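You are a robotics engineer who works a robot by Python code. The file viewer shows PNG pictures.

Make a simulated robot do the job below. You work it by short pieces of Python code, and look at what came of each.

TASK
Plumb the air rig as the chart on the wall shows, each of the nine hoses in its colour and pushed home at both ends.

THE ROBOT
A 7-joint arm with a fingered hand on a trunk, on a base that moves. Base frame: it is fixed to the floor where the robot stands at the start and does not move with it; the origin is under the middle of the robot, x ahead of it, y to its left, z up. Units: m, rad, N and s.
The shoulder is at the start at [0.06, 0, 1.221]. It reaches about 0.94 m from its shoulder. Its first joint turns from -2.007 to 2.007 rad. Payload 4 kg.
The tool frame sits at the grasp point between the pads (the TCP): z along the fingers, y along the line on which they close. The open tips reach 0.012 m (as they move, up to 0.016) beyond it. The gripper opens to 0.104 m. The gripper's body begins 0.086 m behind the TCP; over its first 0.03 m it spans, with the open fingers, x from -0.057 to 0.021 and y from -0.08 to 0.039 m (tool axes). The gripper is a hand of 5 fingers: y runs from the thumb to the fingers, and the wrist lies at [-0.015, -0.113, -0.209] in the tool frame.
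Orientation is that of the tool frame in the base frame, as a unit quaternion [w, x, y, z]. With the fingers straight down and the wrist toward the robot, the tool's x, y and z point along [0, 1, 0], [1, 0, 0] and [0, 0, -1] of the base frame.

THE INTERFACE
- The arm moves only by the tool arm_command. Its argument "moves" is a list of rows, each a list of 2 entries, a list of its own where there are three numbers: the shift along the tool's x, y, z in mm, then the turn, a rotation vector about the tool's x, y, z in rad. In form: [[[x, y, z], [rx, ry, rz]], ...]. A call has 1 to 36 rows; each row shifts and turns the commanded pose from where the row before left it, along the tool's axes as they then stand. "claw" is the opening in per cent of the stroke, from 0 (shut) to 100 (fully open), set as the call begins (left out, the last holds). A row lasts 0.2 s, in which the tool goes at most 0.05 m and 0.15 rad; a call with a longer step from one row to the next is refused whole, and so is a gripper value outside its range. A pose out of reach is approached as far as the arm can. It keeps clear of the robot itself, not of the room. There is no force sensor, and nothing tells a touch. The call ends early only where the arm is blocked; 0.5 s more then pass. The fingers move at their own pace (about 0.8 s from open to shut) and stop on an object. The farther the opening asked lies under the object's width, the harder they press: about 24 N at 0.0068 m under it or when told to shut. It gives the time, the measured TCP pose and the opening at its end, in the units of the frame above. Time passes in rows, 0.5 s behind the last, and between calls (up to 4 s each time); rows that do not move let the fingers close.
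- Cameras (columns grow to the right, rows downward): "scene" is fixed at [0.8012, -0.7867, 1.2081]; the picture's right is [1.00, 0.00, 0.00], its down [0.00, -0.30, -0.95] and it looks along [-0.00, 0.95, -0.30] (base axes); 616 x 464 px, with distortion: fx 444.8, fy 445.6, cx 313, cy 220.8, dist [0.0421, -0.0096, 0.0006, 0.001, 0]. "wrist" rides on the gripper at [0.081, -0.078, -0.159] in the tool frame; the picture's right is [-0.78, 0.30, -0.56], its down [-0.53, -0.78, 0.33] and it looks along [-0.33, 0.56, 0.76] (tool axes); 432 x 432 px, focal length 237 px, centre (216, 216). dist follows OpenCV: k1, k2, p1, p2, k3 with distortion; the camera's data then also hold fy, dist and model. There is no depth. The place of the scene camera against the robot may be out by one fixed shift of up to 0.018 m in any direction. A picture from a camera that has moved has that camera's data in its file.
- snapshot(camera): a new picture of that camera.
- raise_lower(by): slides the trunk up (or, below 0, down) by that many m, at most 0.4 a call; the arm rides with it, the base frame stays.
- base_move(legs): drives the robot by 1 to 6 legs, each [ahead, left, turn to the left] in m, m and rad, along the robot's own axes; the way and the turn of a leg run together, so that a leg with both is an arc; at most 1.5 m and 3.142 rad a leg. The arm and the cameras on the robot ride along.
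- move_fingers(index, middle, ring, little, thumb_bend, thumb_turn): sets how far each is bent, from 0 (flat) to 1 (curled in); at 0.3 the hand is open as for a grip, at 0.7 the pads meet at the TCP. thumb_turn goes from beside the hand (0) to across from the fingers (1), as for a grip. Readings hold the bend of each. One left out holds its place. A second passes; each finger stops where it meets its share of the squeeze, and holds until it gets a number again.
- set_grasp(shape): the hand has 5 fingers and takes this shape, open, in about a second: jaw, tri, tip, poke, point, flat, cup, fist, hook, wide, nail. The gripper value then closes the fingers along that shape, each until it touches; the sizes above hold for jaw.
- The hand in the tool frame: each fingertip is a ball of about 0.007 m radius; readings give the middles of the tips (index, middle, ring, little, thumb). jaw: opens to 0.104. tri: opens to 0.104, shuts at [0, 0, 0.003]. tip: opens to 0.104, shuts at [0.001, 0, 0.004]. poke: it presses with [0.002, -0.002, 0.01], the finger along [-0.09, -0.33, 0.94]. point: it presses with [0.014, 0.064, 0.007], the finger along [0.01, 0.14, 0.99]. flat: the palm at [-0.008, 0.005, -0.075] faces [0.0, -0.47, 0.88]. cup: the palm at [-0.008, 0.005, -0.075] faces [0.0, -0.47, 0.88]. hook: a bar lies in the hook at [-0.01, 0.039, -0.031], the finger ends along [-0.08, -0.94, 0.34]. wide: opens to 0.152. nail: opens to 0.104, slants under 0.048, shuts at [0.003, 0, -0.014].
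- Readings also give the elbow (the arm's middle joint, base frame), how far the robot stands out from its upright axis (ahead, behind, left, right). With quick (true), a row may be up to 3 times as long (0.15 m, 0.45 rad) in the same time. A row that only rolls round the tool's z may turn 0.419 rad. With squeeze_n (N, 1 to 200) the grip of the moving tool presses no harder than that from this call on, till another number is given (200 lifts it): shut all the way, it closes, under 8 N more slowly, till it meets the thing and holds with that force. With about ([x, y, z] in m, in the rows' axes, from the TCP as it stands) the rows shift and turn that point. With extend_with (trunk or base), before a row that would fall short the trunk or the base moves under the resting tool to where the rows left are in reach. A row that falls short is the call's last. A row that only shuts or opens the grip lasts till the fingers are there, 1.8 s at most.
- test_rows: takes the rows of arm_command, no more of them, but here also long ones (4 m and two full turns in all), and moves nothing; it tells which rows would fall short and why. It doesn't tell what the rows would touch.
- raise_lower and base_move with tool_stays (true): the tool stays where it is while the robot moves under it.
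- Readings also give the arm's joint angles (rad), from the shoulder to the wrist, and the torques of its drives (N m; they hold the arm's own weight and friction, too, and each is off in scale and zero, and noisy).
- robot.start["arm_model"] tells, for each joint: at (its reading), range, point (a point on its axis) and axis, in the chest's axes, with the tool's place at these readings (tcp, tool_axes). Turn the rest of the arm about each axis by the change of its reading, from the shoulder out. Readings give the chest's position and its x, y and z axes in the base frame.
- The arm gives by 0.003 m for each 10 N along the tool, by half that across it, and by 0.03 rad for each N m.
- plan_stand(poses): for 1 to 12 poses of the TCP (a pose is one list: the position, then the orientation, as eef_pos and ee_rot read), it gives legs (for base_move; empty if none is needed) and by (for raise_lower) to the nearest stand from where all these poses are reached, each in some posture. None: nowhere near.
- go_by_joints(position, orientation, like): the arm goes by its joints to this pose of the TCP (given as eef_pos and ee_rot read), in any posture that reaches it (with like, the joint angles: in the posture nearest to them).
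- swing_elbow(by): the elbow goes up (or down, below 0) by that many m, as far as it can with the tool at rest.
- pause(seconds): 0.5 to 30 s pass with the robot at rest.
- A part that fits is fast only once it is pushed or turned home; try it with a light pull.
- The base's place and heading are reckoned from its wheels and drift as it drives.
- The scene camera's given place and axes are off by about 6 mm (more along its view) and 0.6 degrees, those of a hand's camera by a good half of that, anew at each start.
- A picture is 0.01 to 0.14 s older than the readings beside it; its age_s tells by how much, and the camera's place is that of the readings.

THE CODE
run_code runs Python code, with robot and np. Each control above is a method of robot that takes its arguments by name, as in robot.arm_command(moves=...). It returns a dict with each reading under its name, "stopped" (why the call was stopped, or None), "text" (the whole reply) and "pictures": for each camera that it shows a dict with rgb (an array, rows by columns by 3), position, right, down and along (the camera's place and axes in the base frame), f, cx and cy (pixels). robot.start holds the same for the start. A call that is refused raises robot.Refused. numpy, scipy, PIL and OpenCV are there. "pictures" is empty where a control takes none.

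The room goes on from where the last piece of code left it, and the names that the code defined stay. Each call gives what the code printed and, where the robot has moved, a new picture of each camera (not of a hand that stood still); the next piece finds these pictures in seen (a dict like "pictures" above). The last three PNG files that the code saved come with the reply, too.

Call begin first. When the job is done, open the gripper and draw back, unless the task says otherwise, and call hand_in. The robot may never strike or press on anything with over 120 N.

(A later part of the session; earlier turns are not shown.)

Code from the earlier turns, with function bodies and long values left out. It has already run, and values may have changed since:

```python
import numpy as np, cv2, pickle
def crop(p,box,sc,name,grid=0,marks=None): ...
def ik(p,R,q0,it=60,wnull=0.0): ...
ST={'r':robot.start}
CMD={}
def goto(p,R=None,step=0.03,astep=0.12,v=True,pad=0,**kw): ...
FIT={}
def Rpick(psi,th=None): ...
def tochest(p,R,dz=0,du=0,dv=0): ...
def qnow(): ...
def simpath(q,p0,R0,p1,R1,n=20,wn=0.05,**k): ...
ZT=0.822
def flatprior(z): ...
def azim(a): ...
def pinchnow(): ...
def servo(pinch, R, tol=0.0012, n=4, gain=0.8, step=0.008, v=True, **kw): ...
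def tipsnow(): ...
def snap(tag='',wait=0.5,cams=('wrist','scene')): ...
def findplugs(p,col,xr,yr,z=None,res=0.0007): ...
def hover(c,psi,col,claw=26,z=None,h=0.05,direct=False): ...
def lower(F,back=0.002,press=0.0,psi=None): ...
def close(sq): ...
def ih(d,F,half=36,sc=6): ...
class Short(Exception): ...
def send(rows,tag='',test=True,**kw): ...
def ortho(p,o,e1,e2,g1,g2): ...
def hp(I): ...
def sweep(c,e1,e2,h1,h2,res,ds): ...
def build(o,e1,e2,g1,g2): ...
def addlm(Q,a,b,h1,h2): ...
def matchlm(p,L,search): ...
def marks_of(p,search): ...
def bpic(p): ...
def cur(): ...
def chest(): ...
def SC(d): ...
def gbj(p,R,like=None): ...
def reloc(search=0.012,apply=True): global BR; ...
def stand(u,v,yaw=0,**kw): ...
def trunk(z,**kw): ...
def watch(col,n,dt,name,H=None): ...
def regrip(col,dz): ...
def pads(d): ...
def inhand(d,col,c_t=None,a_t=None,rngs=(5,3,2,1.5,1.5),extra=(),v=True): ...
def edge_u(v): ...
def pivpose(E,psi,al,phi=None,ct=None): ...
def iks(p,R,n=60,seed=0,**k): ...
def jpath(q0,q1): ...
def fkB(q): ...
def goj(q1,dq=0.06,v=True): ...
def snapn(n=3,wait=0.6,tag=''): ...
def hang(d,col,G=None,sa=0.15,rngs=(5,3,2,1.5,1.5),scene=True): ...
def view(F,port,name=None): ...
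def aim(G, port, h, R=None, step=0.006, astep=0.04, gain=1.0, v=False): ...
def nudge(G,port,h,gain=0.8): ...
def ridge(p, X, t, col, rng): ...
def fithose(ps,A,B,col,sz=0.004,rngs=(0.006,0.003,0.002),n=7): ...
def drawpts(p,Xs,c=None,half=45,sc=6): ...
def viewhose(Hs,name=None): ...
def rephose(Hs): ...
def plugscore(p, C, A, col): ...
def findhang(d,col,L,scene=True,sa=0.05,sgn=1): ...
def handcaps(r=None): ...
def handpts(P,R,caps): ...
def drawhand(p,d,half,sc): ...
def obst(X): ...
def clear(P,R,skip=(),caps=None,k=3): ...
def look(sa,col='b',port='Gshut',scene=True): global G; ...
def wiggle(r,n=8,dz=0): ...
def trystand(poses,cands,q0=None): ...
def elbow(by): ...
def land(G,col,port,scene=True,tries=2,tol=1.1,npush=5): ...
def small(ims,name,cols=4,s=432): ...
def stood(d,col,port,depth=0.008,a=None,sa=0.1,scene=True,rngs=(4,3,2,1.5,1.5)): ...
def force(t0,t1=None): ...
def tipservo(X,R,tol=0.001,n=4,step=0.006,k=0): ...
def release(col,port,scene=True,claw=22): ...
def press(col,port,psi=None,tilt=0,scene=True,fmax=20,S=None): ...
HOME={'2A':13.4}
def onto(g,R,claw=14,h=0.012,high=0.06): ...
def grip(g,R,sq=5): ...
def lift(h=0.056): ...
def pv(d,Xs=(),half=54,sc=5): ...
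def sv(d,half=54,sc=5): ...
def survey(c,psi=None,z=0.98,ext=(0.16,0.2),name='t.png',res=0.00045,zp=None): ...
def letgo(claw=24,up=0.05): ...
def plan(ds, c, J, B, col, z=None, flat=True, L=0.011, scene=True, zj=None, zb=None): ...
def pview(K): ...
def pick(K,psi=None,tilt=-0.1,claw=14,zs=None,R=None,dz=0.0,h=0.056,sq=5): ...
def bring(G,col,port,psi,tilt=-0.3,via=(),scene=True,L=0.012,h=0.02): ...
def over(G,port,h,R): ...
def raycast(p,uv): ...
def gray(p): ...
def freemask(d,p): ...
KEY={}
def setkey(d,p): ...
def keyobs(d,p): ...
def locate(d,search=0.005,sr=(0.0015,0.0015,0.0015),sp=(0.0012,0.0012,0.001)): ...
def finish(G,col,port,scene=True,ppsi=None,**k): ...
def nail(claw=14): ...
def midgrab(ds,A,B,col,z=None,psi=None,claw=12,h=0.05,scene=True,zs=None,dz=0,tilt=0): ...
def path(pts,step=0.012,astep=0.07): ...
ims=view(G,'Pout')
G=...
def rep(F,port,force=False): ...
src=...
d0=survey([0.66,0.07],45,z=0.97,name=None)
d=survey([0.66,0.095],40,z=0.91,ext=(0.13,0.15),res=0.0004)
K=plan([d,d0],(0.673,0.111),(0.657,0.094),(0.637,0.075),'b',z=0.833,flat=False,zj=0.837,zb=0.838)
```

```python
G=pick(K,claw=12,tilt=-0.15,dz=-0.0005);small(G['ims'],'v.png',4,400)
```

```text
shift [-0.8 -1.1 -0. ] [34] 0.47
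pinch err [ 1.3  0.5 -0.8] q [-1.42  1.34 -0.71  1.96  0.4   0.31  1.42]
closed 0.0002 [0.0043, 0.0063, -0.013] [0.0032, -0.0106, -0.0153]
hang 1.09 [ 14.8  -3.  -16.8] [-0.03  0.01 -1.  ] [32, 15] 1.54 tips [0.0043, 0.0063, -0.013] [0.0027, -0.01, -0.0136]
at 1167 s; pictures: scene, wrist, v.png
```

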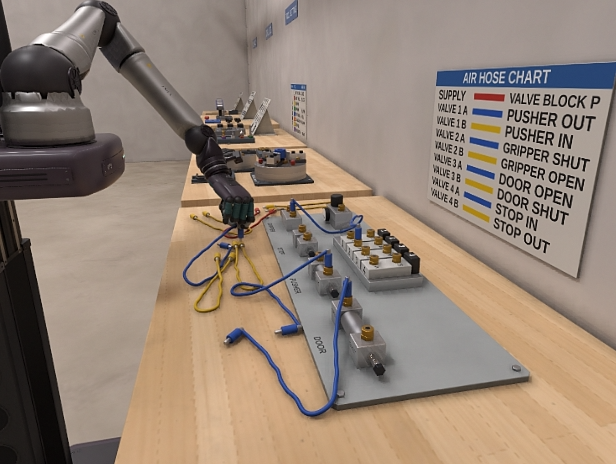

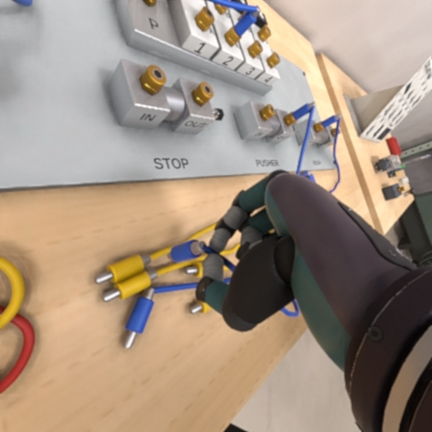

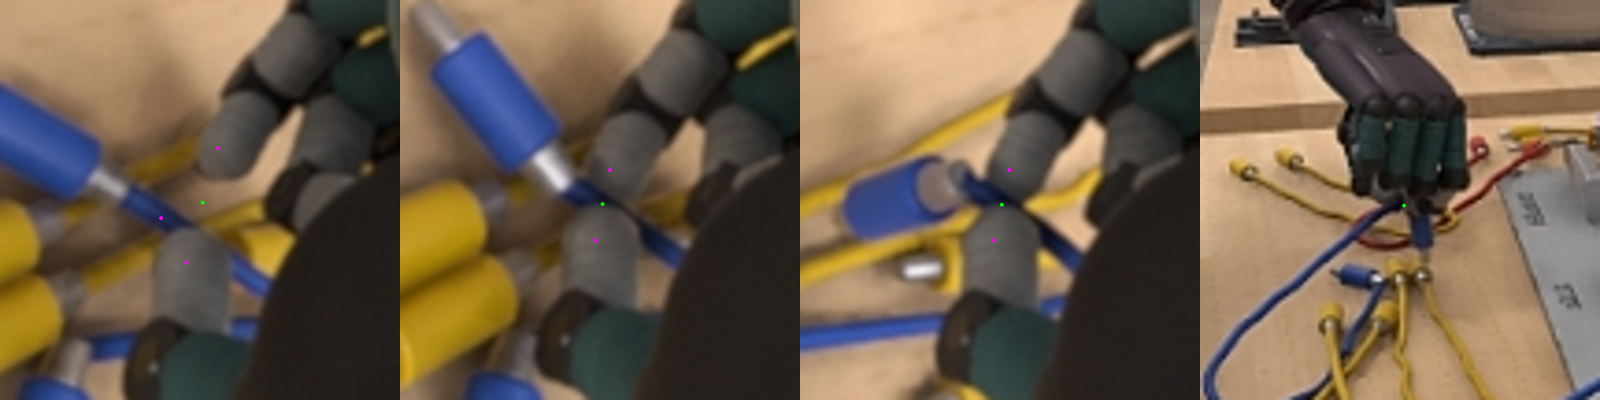

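```python
G=bring(G,'b','Sin',10,via=[([0.68,0.095,0.96],35)]);ims=view(G,'Sin')
if G['score']>0.9 and G['cost']<1: G,S=finish(G,'b','Sin')
else: small(ims,'v.png')
```

```text
clear [(29.1, 'fitSout'), (40.6, 'blkSin'), (41.9, 'blkSout')]
  e [ 2.5  1.2 24.6] lean [0. 0.] [36, 33] lm8.0 c0.5
q [-1.    1.3  -0.93  1.31  0.34  1.25  1.51] score 1.38
  e [ 0.7 -1.1  8.3] lean [1. 0.] [36, 30] lm7.0 c0.5
  e [0.2 0.3 2.7] lean [1. 0.] [37, 30] lm6.0 c0.4
  e [-0.  -0.3 -2.1] lean [2. 1.] [35, 26] lm6.0 c0.5
  e [-0.2 -0.3 -2.4] lean [1. 1.] [35, 19] lm6.0 c0.4
  e [ 1.1  1.  -3.2] lean [5. 2.] [31, 20] lm6.0 c0.4
  e [ 0.8  0.8 -4.1] lean [0. 2.] [32, 17] lm6.0 c0.5
  e [ 0.8  1.  -5.7] lean [0. 1.] [31, 12] lm6.0 c0.5
  e [ 1.   0.9 -6.6] lean [3. 3.] [32, 10] lm6.0 c0.5
landed True
  e [ 0.1 -0.1 -6.1] lean [ 1. -1.] [32, 34] lm7.0 c0.8
  e [-0.   0.  -6.1] lean [ 0. -1.] [32, 35] lm9.0 c0.6
tip err [-0.4 -0.7 -0.9]
  tip [-3.1  1.2 45.2] F [-0. -0.  3.] give 1.0
  tip [ 1.8  1.6 44.8] F [ 0. -1.  9.] give 4.6
  tip [ 1.  -0.8 42.9] F [ 0. -0.  9.] give 6.2
  tip [ 0.1 -0.2 40.2] F [ 0. -0. 16.] give 6.3
  tip [-0.1  0.4 40.1] F [ 0. -3. 19.] give 9.2
  tip [ 0.4 -1.  40.7] F [-0. -3. 26.] give 11.9
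  e [  0.1  -0.3 -11.9] lean [1. 2.] [31, 33] lm9.0 c0.8
home True 11.899207198704186
at 1217 s; pictures: scene, wrist, v.png
```

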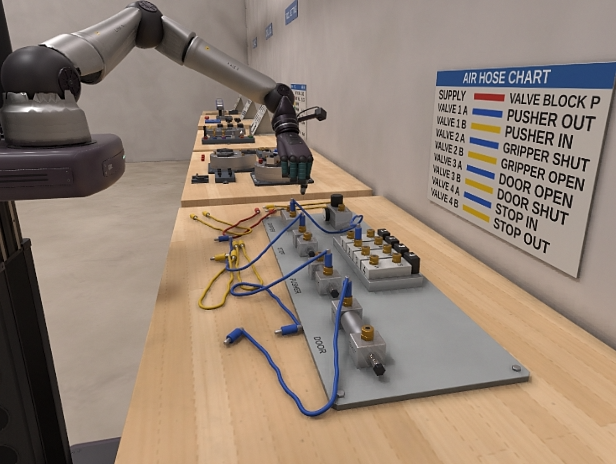

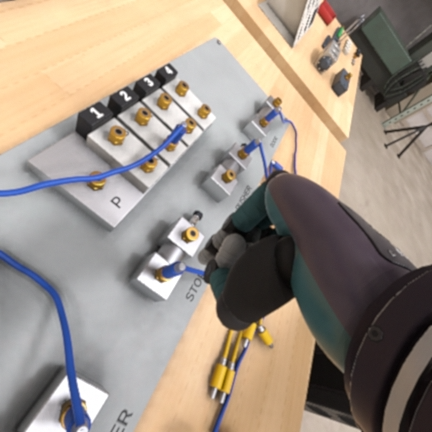

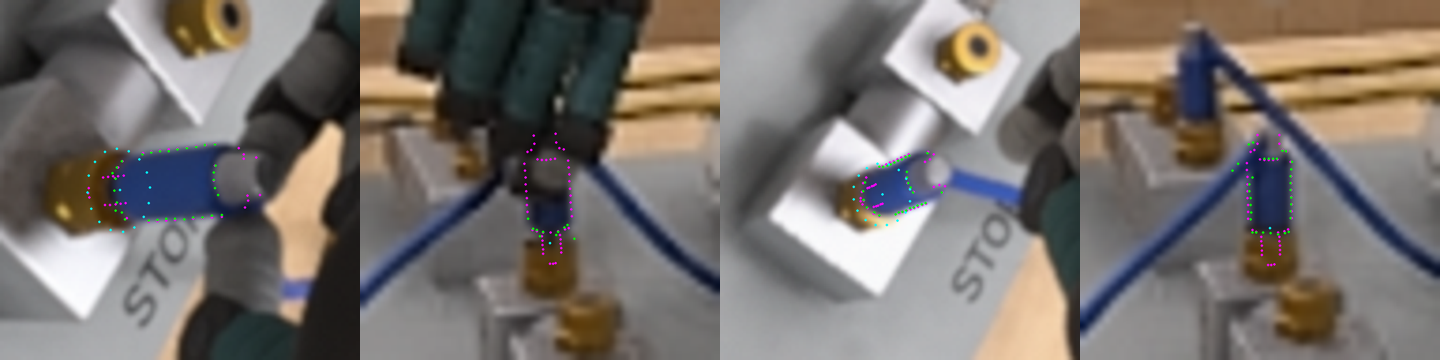

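```python
nail()
d0=survey([0.65,-0.02],100,z=1.0,ext=(0.17,0.28),res=0.0004)
crop(d0['scene'],(170,200,320,350),6,'s.png')
```

```text
q [-0.55  0.44 -0.63  2.51 -0.7  -0.52  0.62]
at 1225 s; pictures: scene, wrist, t.png, s.png
```

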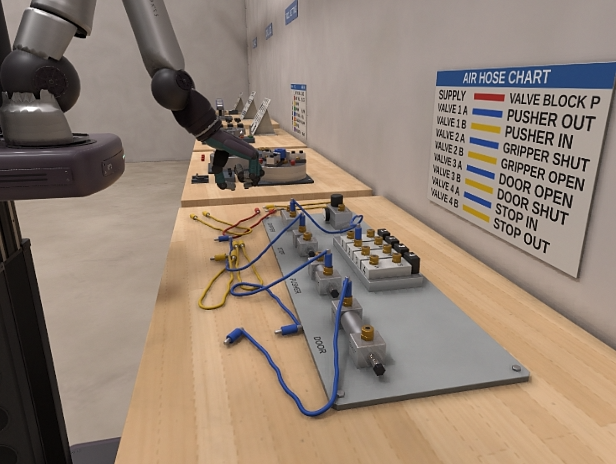

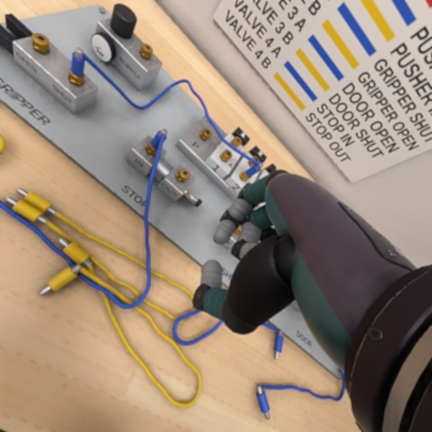

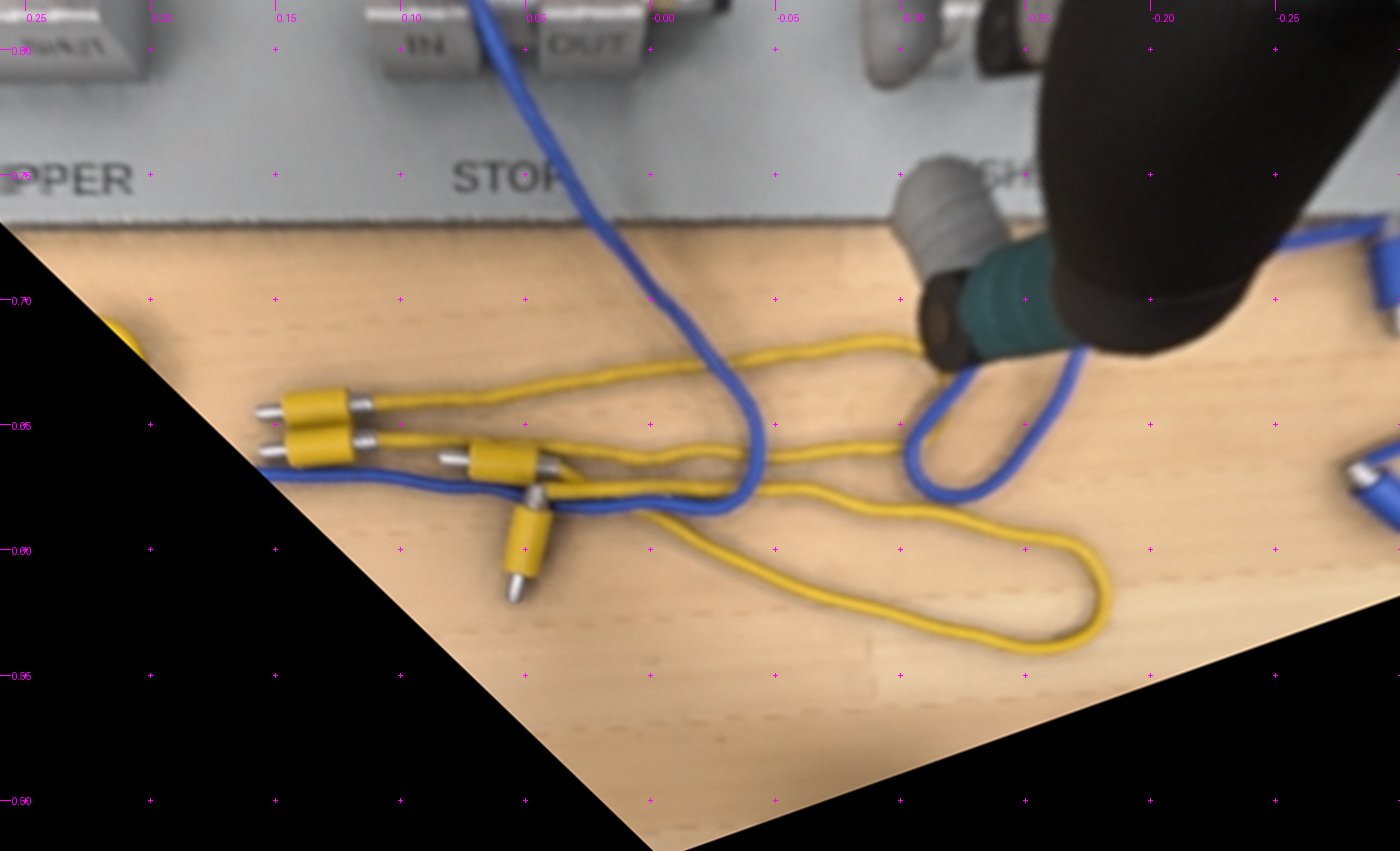

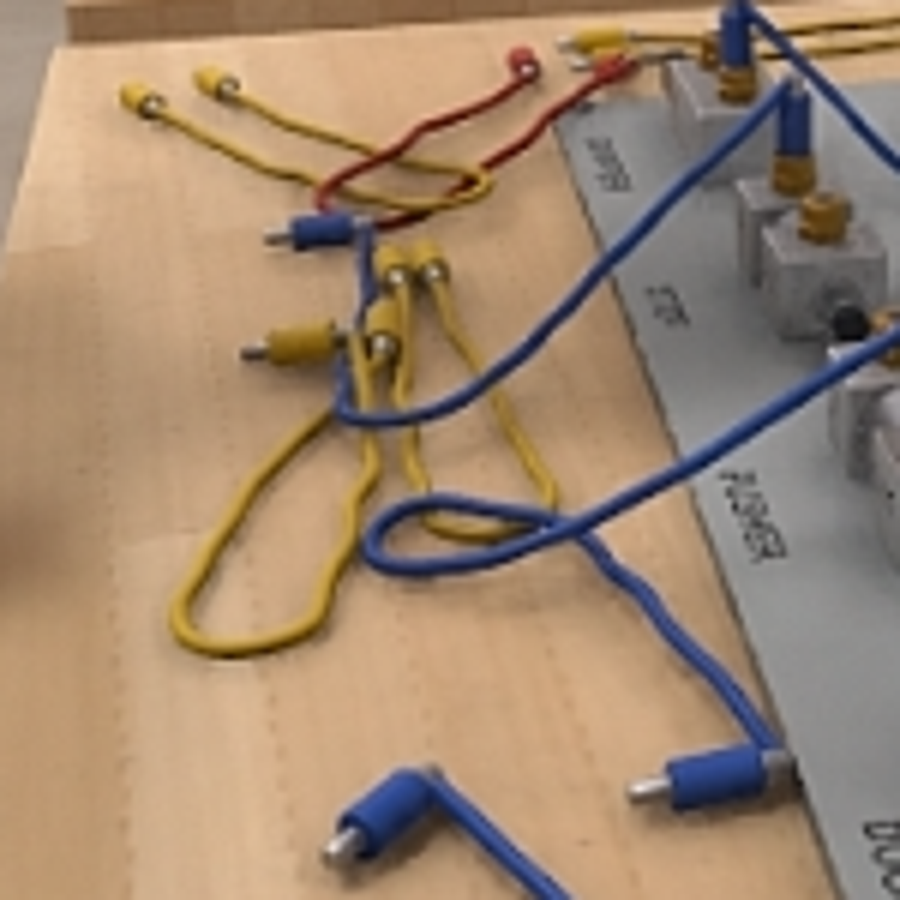

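```python
ims=midgrab([d0],(0.578,-0.085),(0.568,-0.115),'y',z=0.8248,h=0.02)
path([([0.555,-0.16,0.845],75)],step=0.008)
d=snap();ims=ims[1:2]+[crop(d['scene'],(150,200,330,380),3,None)]
path([([0.545,-0.24,0.845],78)],step=0.008)
d=snap();ims+=[crop(d['scene'],(150,200,330,380),3,None)];small(ims,'v.png',3,540)
```

```text
hose mid [ 0.5744 -0.1017  0.8205] h -1.5 psi(to plug) 73.8 rise 2.6 [7, 7] cost 0.47
Traceback (most recent call last):
  File "code141", line 1, in <module>
    ims=midgrab([d0],(0.578,-0.085),(0.568,-0.115),'y',z=0.8248,h=0.02)
Short: would fall short: row 6 (row 6: the arm would meet the robot's body; short by 0.023 m and 0.052 rad; the last pose is in reach with the trunk moved by 0.1 m; with extend_with the robot looks for a place from which the rows are in reach)
fingertips at the last pose, as now bent (base frame): [[0.6, 0.029, 0.881], [0.58, 0.018, 0.914], [0.576, 0.002, 0.922], [0.574, -0.01, 0.929], [0.569, 0.03, 0.882]]
at 1225 s; pictures: scene, wrist
```

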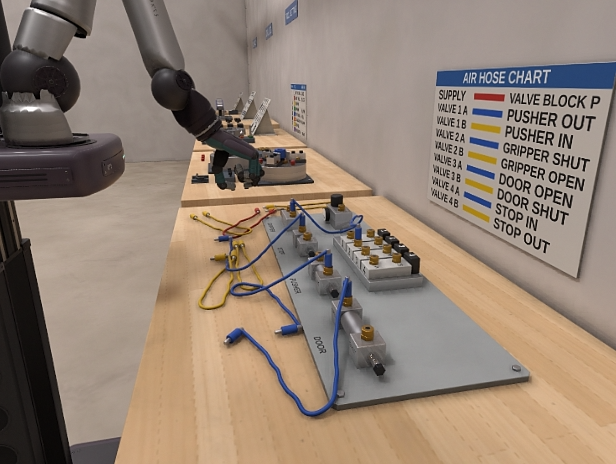

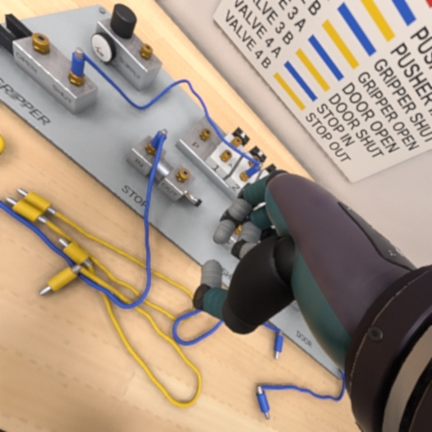

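```python
src=open('lib23.py').read().replace("(a[2]-b[2]-z0[0]+z0[1])/0.004,x*0.1]","(a[2]-b[2]-z0[0]+z0[1])/0.004,np.minimum(np.array([a[2],b[2]])-ZT-0.0025,0)/0.0002,x*0.1]");open('lib23.py','w').write(src);exec(src)
goto([0.80,-0.1,1.06],Rpick(90,0),v=False)
stand(0.12,-0.2,tool_stays=True)
goto([0.82,-0.12,1.0],Rpick(100,0));KEY.clear();d=reloc()
d=survey([0.58,-0.1],75,z=0.92,ext=(0.12,0.2),res=0.0005)
```

```text
stand [ 0.1201 -0.2049  1.2206] tool [ 0.8003 -0.1033  1.0604]
goto [ 0.82 -0.12  1.  ] err [ 0.9  1.  -0.3] [ 0.     0.003 -0.002] q [-0.41  0.95 -0.5   1.4  -1.96 -0.39  2.18] open 0.0159
reloc [-0.5  0.7 -1.1  1.   0.   0.4] 18.0 res 0.06
q [ 0.04  0.83  0.43  2.19 -2.22  0.73  2.6 ]
at 1237 s; pictures: scene, wrist, t.png
```

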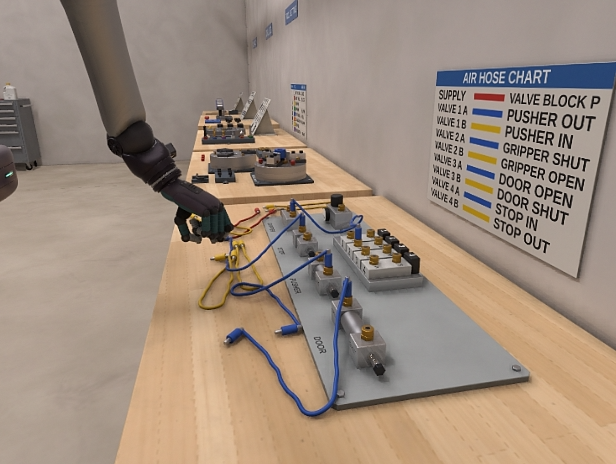

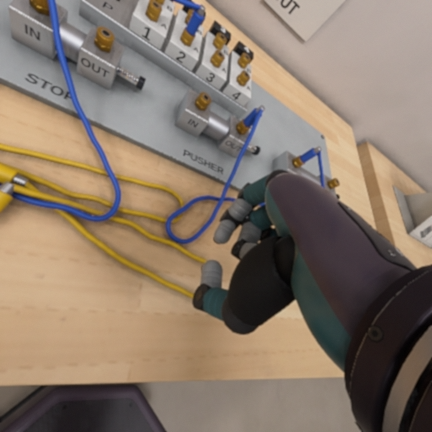

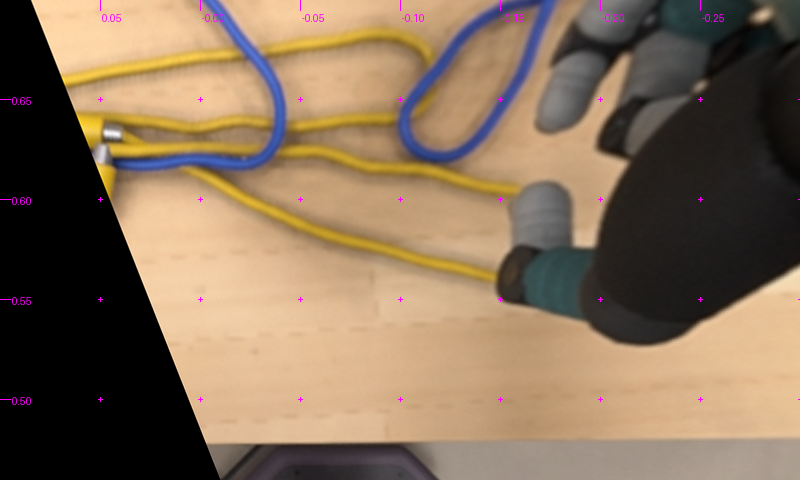

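```python
src='''
def bestq(p,R,then=(),n=30):
    best=[]
    for q in iks(p,R,n=n):
        q,e=ik(*tochest(p,R),q,it=40,wnull=0.1)
        if e>1e-3: continue
        cost=lambda q:(q[4]/2.8)**4+(q[6]/2.9)**4+(q[2]/1.6)**4+(q[5]/1.75)**6+(q[0]/1.9)**6+0.1*q[2]**2
        c=cost(q);qq,p0,R0=q,np.array(p),R
        for p1,R1 in then:
            qq,me,mm=simpath(qq,p0,R0,p1,R1,n=10);c+=cost(qq)+100*me;p0,R0=np.array(p1),R1
        best.append((c,q))
    best.sort(key=lambda a:a[0]);print('best',round(best[0][0],2),best[0][1].round(2));return best[0][1]
def repose(p,R,then=()):
    gbj(p,R,bestq(p,R,then))
'''
open('lib34.py','w').write(src);exec(src)
goto([0.6,-0.1,1.04],v=False)
repose([0.6,-0.1,1.04],Rpick(75,0),[([0.575,-0.1,0.82],Rpick(75,0)),([0.54,-0.5,0.83],Rpick(90,0))])
ims=midgrab([d,d0],(0.578,-0.085),(0.568,-0.115),'y',z=0.8248,h=0.02)
path([([0.555,-0.16,0.845],75)],step=0.008)
d=snap();ims=ims[1:2]+[crop(d['scene'],(150,200,330,380),3,None)]
path([([0.545,-0.24,0.845],78)],step=0.008)
d=snap();ims+=[crop(d['scene'],(150,200,330,380),3,None)];small(ims,'v.png',3,540)
```

```text
best 0.23 [-0.58  0.42 -0.23  2.16  1.73 -0.29 -1.16]
gbj [ 0.6  -0.1   1.04] err [-0.7 -0.4 -0.4] [0.001 0.003 0.001] q [-0.57  0.41 -0.23  2.16  1.73 -0.28 -1.17]
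hose mid [ 0.5741 -0.1013  0.8244] h 2.4 psi(to plug) 73.5 rise -0.0 [7, 7, 7] cost 1.77
hose mid [ 0.5742 -0.1013  0.8244] h 2.4 psi(to plug) 72.0 rise 0.1 [4, 7, 7, 7] cost 2.65
pinch err [0.3 0.8 0.9] q [-0.36  1.12  0.04  2.05  0.67 -0.7  -0.01]
closed 0.0 [0.0043, 0.0067, -0.0132] [0.0015, -0.0098, -0.0142]
at 1261 s; pictures: scene, wrist, v.png
```

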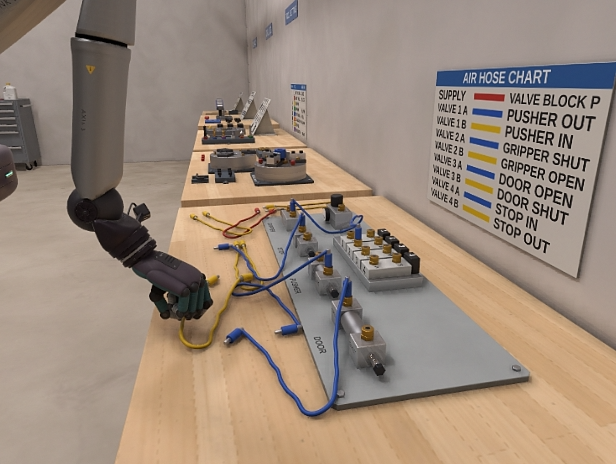

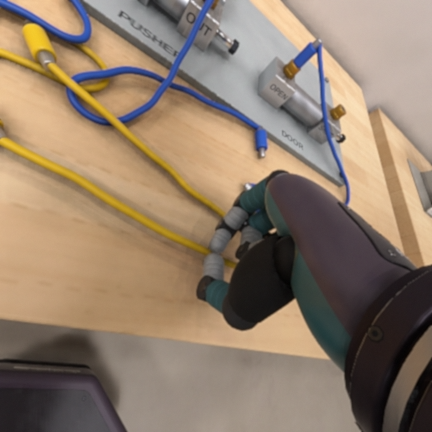

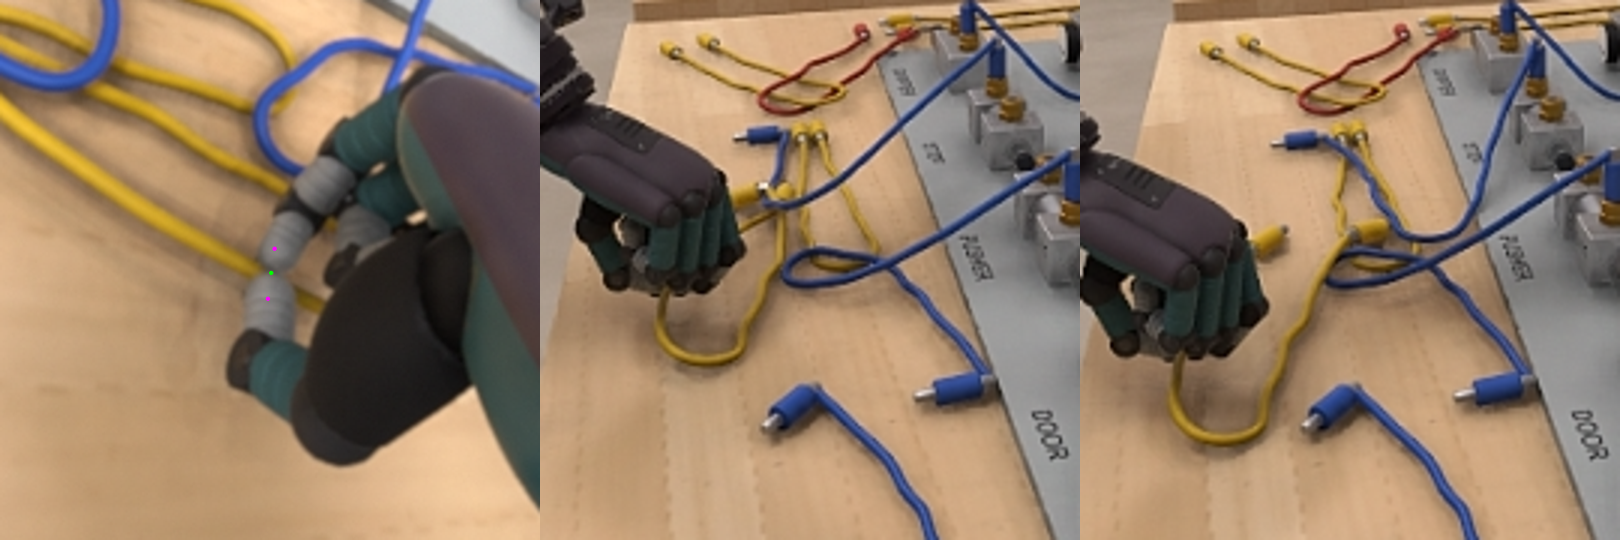

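```python
path([([0.535,-0.36,0.865],85),([0.53,-0.47,0.86],88)],step=0.01)
d=snap();crop(d['scene'],(110,230,350,464),3,'s.png')
path([([0.53,-0.50,0.8295],88)],step=0.006)
letgo()
d=survey([0.58,-0.36],90,z=0.95,ext=(0.15,0.22),res=0.0005)
```

```text
q [ 0.47  0.7  -0.09  2.11 -1.01 -0.43  0.55]
at 1279 s; pictures: scene, wrist, s.png, t.png
```

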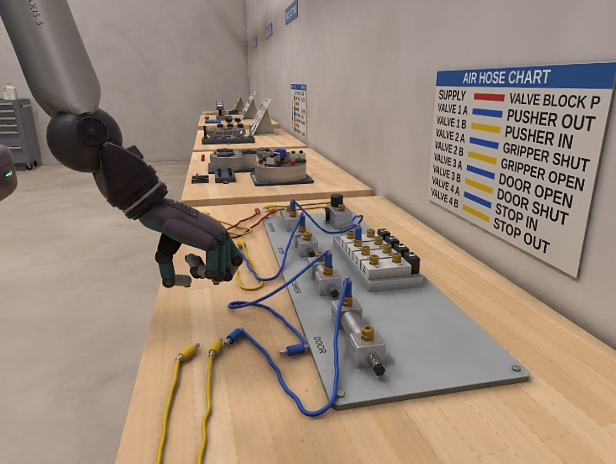

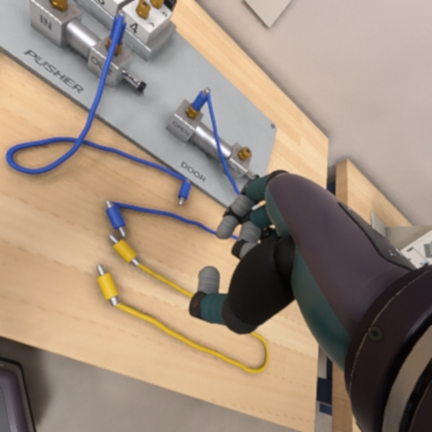

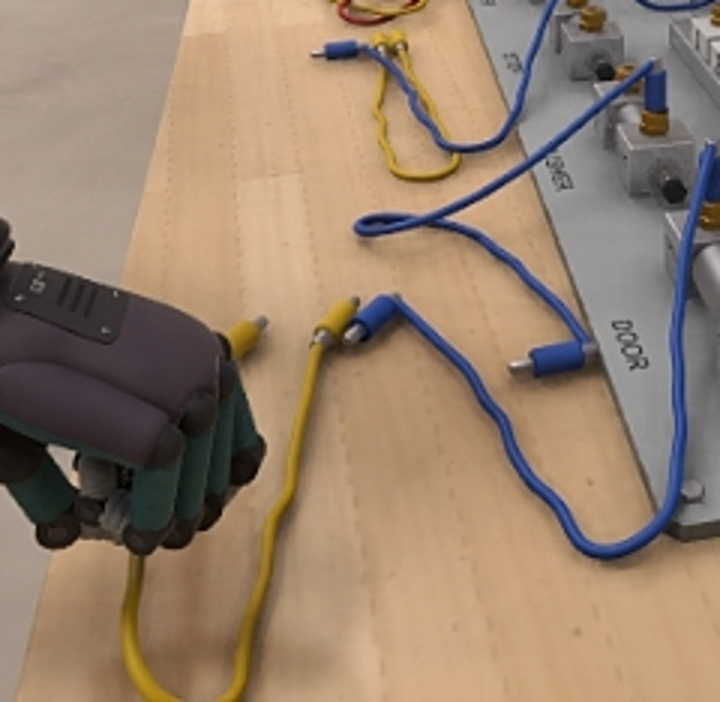

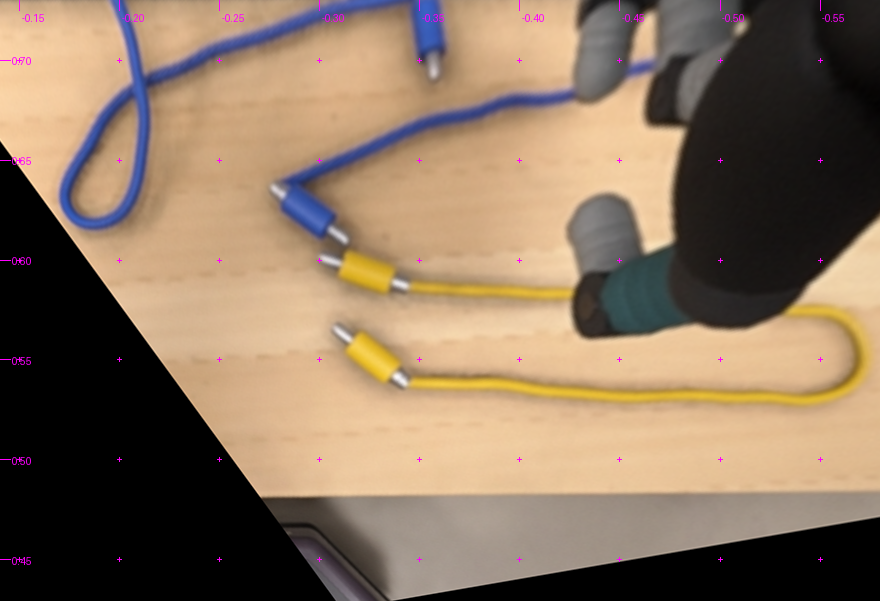

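```python
K=plan([d],(0.594,-0.323),(0.587,-0.344),(0.585,-0.375),'y');K['g'][2]=ZT+0.006
G=pick(K,claw=12);small(pview(K)+G['ims'],'v.png',5,320)
```

```text
plug [ 0.5938 -0.3227  0.8294] [ 0.39  0.92 -0.  ] [35] 0.84 | g [ 0.5865 -0.3541  0.8278] psi 86 [7, 7] 0.11
shift [-0.5 -0.7 -0. ] [29] 0.50
pinch err [1.3 0.2 0. ] q [ 0.18  1.15 -0.26  2.   -0.37 -0.7   0.21]
closed 0.0004 [0.0042, 0.0061, -0.0126] [0.0039, -0.01, -0.0158]
hang 1.31 [ 14.3  -2.1 -15.5] [-0.03  0.   -1.  ] [31, 13] 0.30 tips [0.0036, 0.0071, -0.0126] [0.0025, -0.0101, -0.0148]
at 1293 s; pictures: scene, wrist, v.png
```

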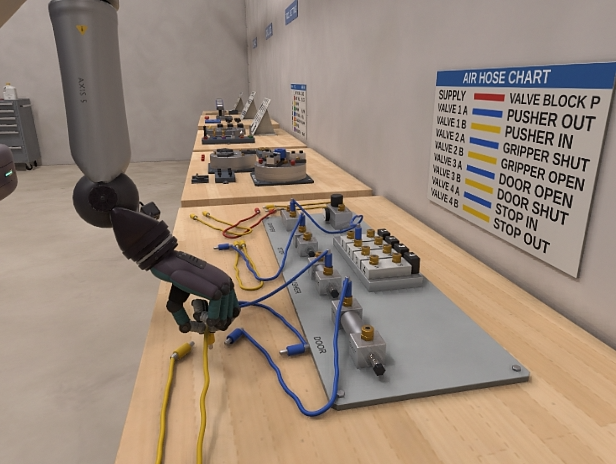

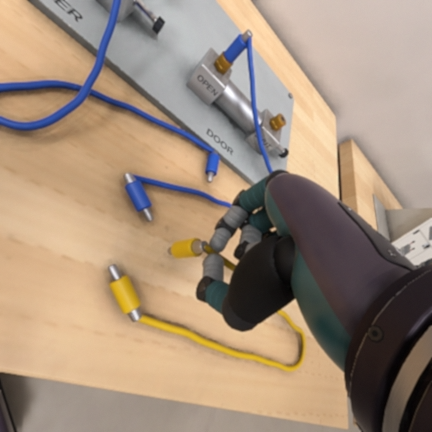

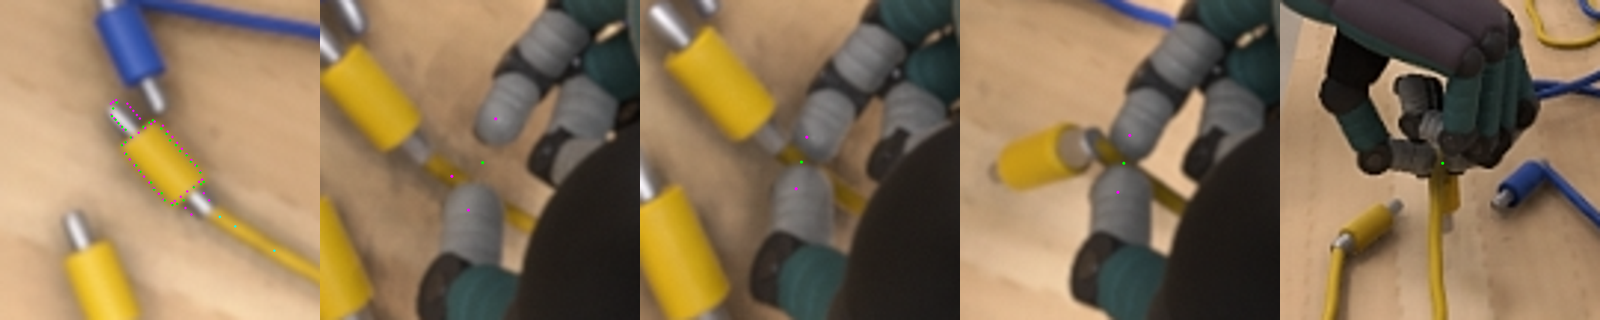

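```python
G=bring(G,'y','Dshut',105,via=[([0.63,-0.37,0.96],90),([0.76,-0.40,0.985],100)]);ims=view(G,'Dshut')
if G['score']>0.9 and G['cost']<1: G,S=finish(G,'y','Dshut')
else: small(ims,'v.png')
```

```text
clear [(41.6, 'blkDshut'), (45.6, 'tubeDopen'), (75.6, 'plate')]
  e [-1.3  3.  20.8] lean [-1.  3.] [33, 28] lm1.0 c0.5
q [ 0.76  1.19  0.67  1.3  -1.3   0.27  0.16] score 1.21
  e [-0.9 -2.6  9.2] lean [-1. -1.] [30, 26] lm1.0 c0.9
  e [ 1.2 -1.1  3.8] lean [ 1. -0.] [33, 26] lm1.0 c0.4
  e [-0.1  0.   3.7] lean [-0. -0.] [32, 27] lm1.0 c0.7
  e [-0.1  0.3 -2.2] lean [ 1. -0.] [32, 15] lm0.0 c0.5
  e [-0.3 -0.3 -3.6] lean [0. 0.] [30, 16] lm0.0 c0.6
  e [ 0.5  0.4 -3.2] lean [0. 1.] [30, 11] lm0.0 c0.6
  e [ 0.6  0.1 -5.2] lean [ 1. -2.] [30, 12] lm0.0 c0.7
  e [ 2.3 -0.2 -7.3] lean [-2.  2.] [30, 10] lm0.0 c1.2
landed True
  e [-0.2  0.3 -7. ] lean [-4.  2.] [29, 27] lm0.0 c0.7
  e [-0.3  0.6 -6.6] lean [-4.  3.] [24, 27] lm7.0 c0.7
tip err [-0.3  0.3 -0.1]
  tip [ 1.5  0.4 47. ] F [0. 0. 2.] give 1.1
  tip [-2.1  1.3 45.1] F [2. 0. 6.] give 3.2
  tip [-6.2 -0.9 44.6] F [3. 1. 7.] give 4.6
stop
  e [-0.6 -0.3 -7.5] lean [-5. -1.] [28, 26] lm7.0 c0.5
home False 7.471378262983386
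at 1343 s; pictures: scene, wrist, v.png
```

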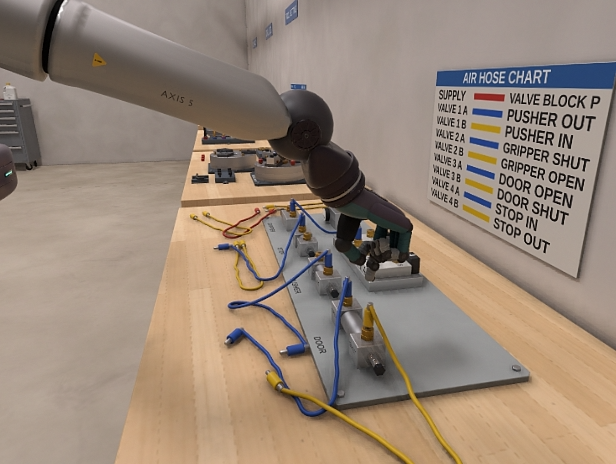

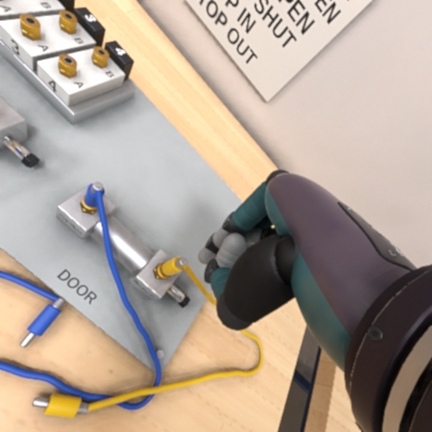

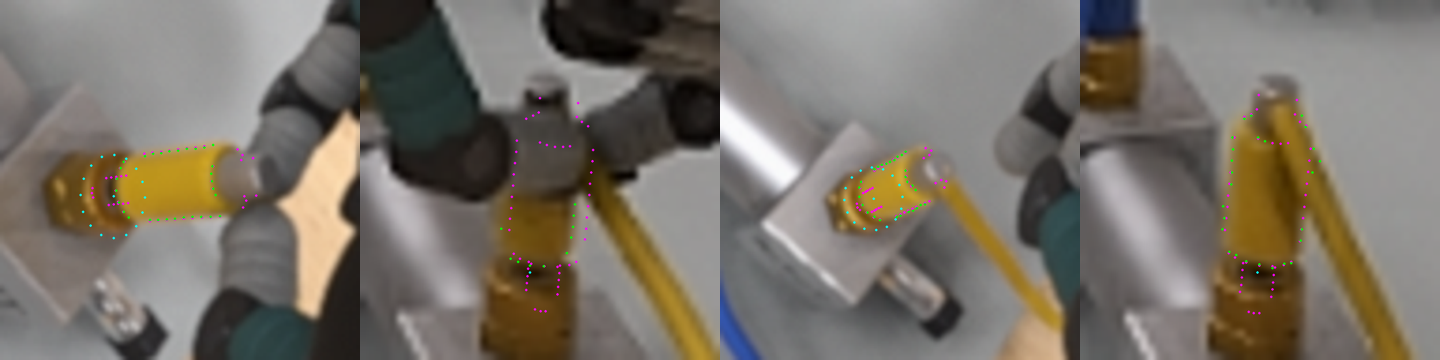

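```python
print(qnow().round(2),ST['r']['elbow'])
src=open('lib26.py').read().replace("X[:2]+=0.4*","X[:2]+=0.7*").replace("        P,RR=cur();tp=P+RR@t+off;s_=(X-tp)*[0.6,0.6,0]","        if k in(2,3): X[:2]=0.5*(X+FIT[port])[:2]\n        P,RR=cur();tp=P+RR@(0.5*(t+ST['r']['fingertips'][0]))+off;s_=(X-tp)*[0.6,0.6,0]")
open('lib26.py','w').write(src);exec(src)
goto(CMD['p']+[0,0,0.07],step=0.02,v=False)
R=Rpick(25,0);repose(FIT['Dshut']+[0,0,0.15],R,[(FIT['Dshut']+[0,0,0.04],R)])
S=press('y','Dshut');print(S['ok'],qnow().round(2));small(S['ims'],'v.png',4,360)
```

```text
[ 0.95  1.35  1.07  1.18 -0.96  0.58 -0.29] [0.4759, -0.3842, 1.304]
best 0.13 [-0.03  0.96 -0.36  1.2  -0.39  0.68  1.27]
gbj [ 0.8112 -0.4038  1.034 ] err [ 0.3  0.3 -0.3] [-0.002 -0.     0.003] q [-0.03  0.96 -0.37  1.2  -0.38  0.68  1.26]
  e [-0.2  0.8 -7.7] lean [-4.  1.] [26, 24] lm0.0 c0.9
tip err [0.6 0.7 0.6]
  tip [ 2.2  2.  47.3] F [-2.  1.  3.] give 1.2
  tip [ 4.5 -0.1 47.1] F [-2.  1. 10.] give 3.9
  tip [ 3.4  1.2 46. ] F [ 0. -1. 14.] give 7.1
  tip [ 2.9  0.9 41.6] F [ 1. -1. 11.] give 5.0
  tip [-1.6  3.7 43.1] F [ 1. -3. 14.] give 6.5
  tip [-1.3  8.9 40.5] F [-1.  1. 19.] give 8.3
stop
  e [  0.1   0.5 -13.6] lean [-3.  2.] [24, 23] lm0.0 c0.9
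True [-0.05  1.08 -0.4   1.21 -0.36  0.57  1.32]
at 1366 s; pictures: scene, wrist, v.png
```

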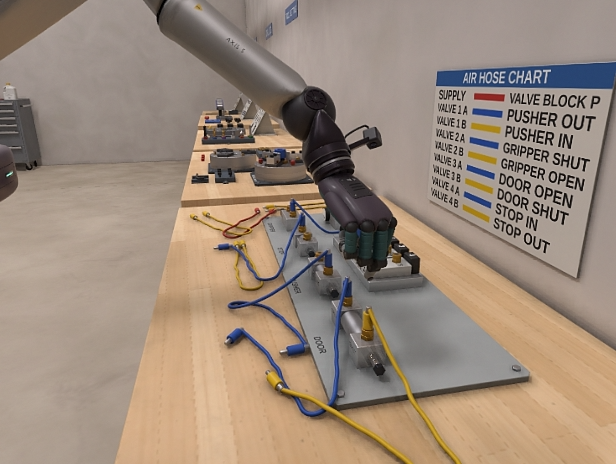

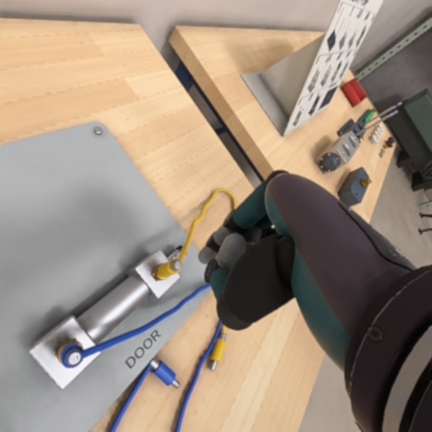

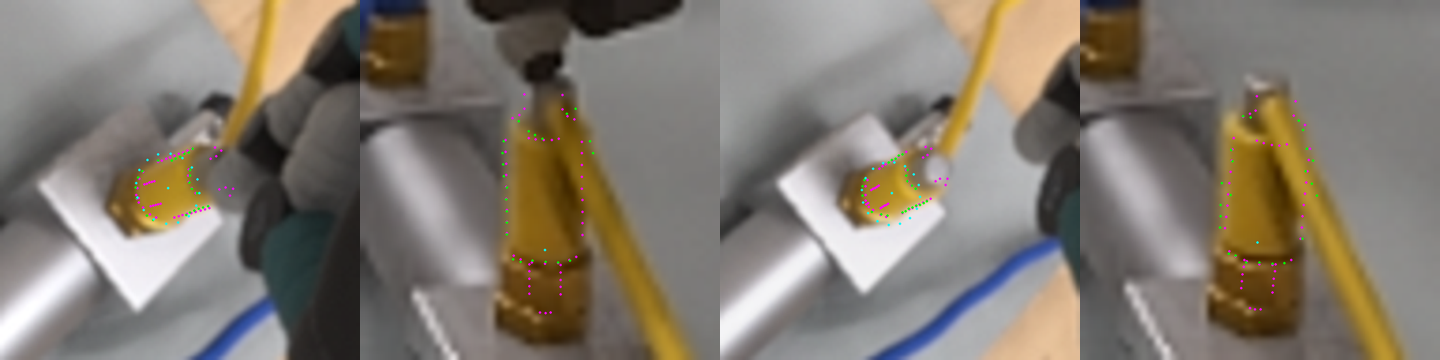

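```python
src=open('lib26.py').read().replace("R=Rpick(psi,tilt);X=","R=Rpick(psi,tilt)@rv([-0.2,0,0]);X=");open('lib26.py','w').write(src);exec(src)
print(HOME)
nail();goto([0.72,-0.2,1.08],Rpick(80,0))
stand(0.12,0.17)
R=Rpick(80,0);repose([0.82,0.1,1.04],R,[([0.66,0.1,0.85],Rpick(90,0))]);KEY.clear();d=reloc()
d1=survey([0.66,0.08],90,z=0.99,ext=(0.17,0.22),res=0.0005,name='t1.png')
d2=survey([0.64,0.36],100,z=1.04,ext=(0.2,0.22),res=0.0005,name='t2.png')
```

```text
{'2A': 13.4, 'Gshut': 11.9, 'Dopen': np.float64(12.8), 'Pout': np.float64(12.6), 'Sin': np.float64(11.9), 'Dshut': np.float64(13.6)}
goto [ 0.72 -0.2   1.08] err [-2.2 -2.2 -2.7] [-0.003  0.001 -0.002] q [-0.03  0.5  -0.01  1.82 -0.57  0.21  0.72] open 0.015
stand [0.1195 0.1666 1.2205] tool [0.7181 0.1669 1.077 ]
best 0.0 [ 0.1   0.8  -0.01  1.42 -0.13  0.27  0.18]
gbj [0.82 0.1  1.04] err [-0.7 -0.1  1.4] [-0.002  0.003  0.002] q [ 0.12  0.8   0.01  1.42 -0.15  0.28  0.19]
reloc [ 0.1  1.2 -5.9  1.6 -3.7 -0.8] 22.0 res 0.07
q [ 0.54  0.66  0.31  1.98 -0.3  -0.09 -0.06]
q [-0.7   0.54 -0.34  1.97  0.01  0.04  0.26]
at 1385 s; pictures: scene, wrist, t1.png, t2.png
```

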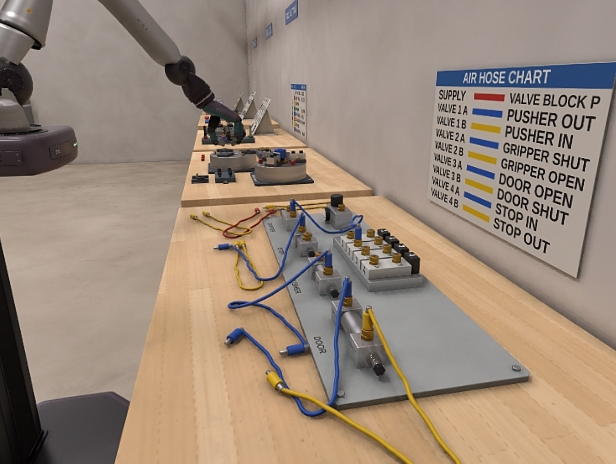

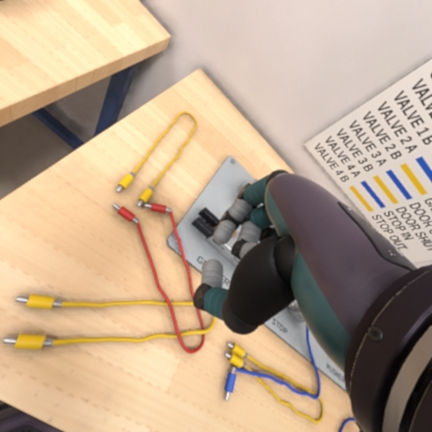

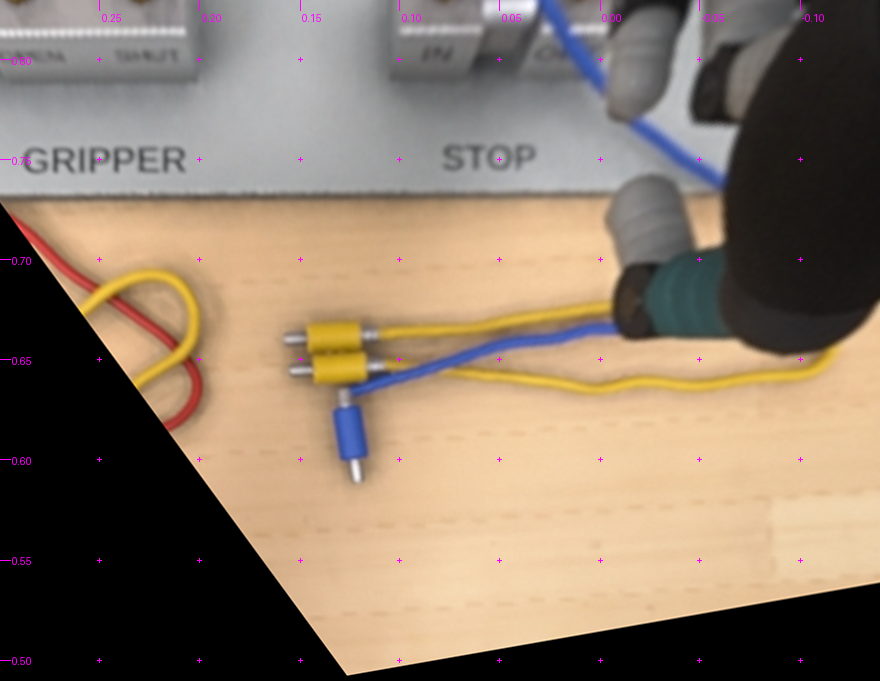

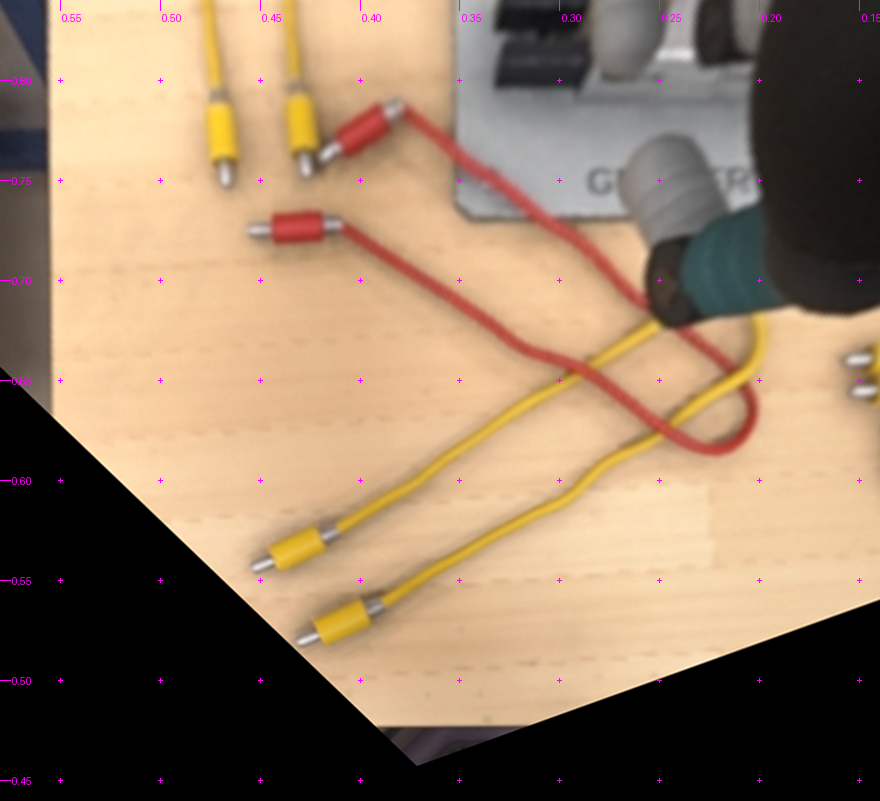

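```python
d=survey([0.64,-0.1],88,z=0.92,ext=(0.1,0.15),res=0.0005,name='t1.png')
ims=midgrab([d],(0.640,-0.065),(0.643,-0.092),'y',z=0.8248,h=0.016,claw=11)
path([([0.60,-0.11,0.84],80),([0.56,-0.15,0.845],78)],step=0.008)
d=snap();ims=ims[0:2]+[crop(d['scene'],(150,200,330,380),3,None)];small(ims,'v.png',3,500)
```

```text
q [ 1.14  1.04  0.63  1.71 -0.87  0.05 -0.03]
hose mid [ 0.6422 -0.0792  0.8258] h 3.8 psi(to plug) 96.5 rise -0.6 [7, 7] cost 0.74
hose mid [ 0.6423 -0.0792  0.8247] h 2.7 psi(to plug) 97.3 rise -1.2 [5, 7, 7] cost 1.90
pinch err [1.1 0.3 1.3] q [ 1.08  1.3   0.56  1.6  -0.96 -0.04 -0.16]
closed 0.0 [0.0034, 0.0057, -0.0123] [0.0032, -0.01, -0.0138]
at 1406 s; pictures: scene, wrist, t1.png, v.png
```

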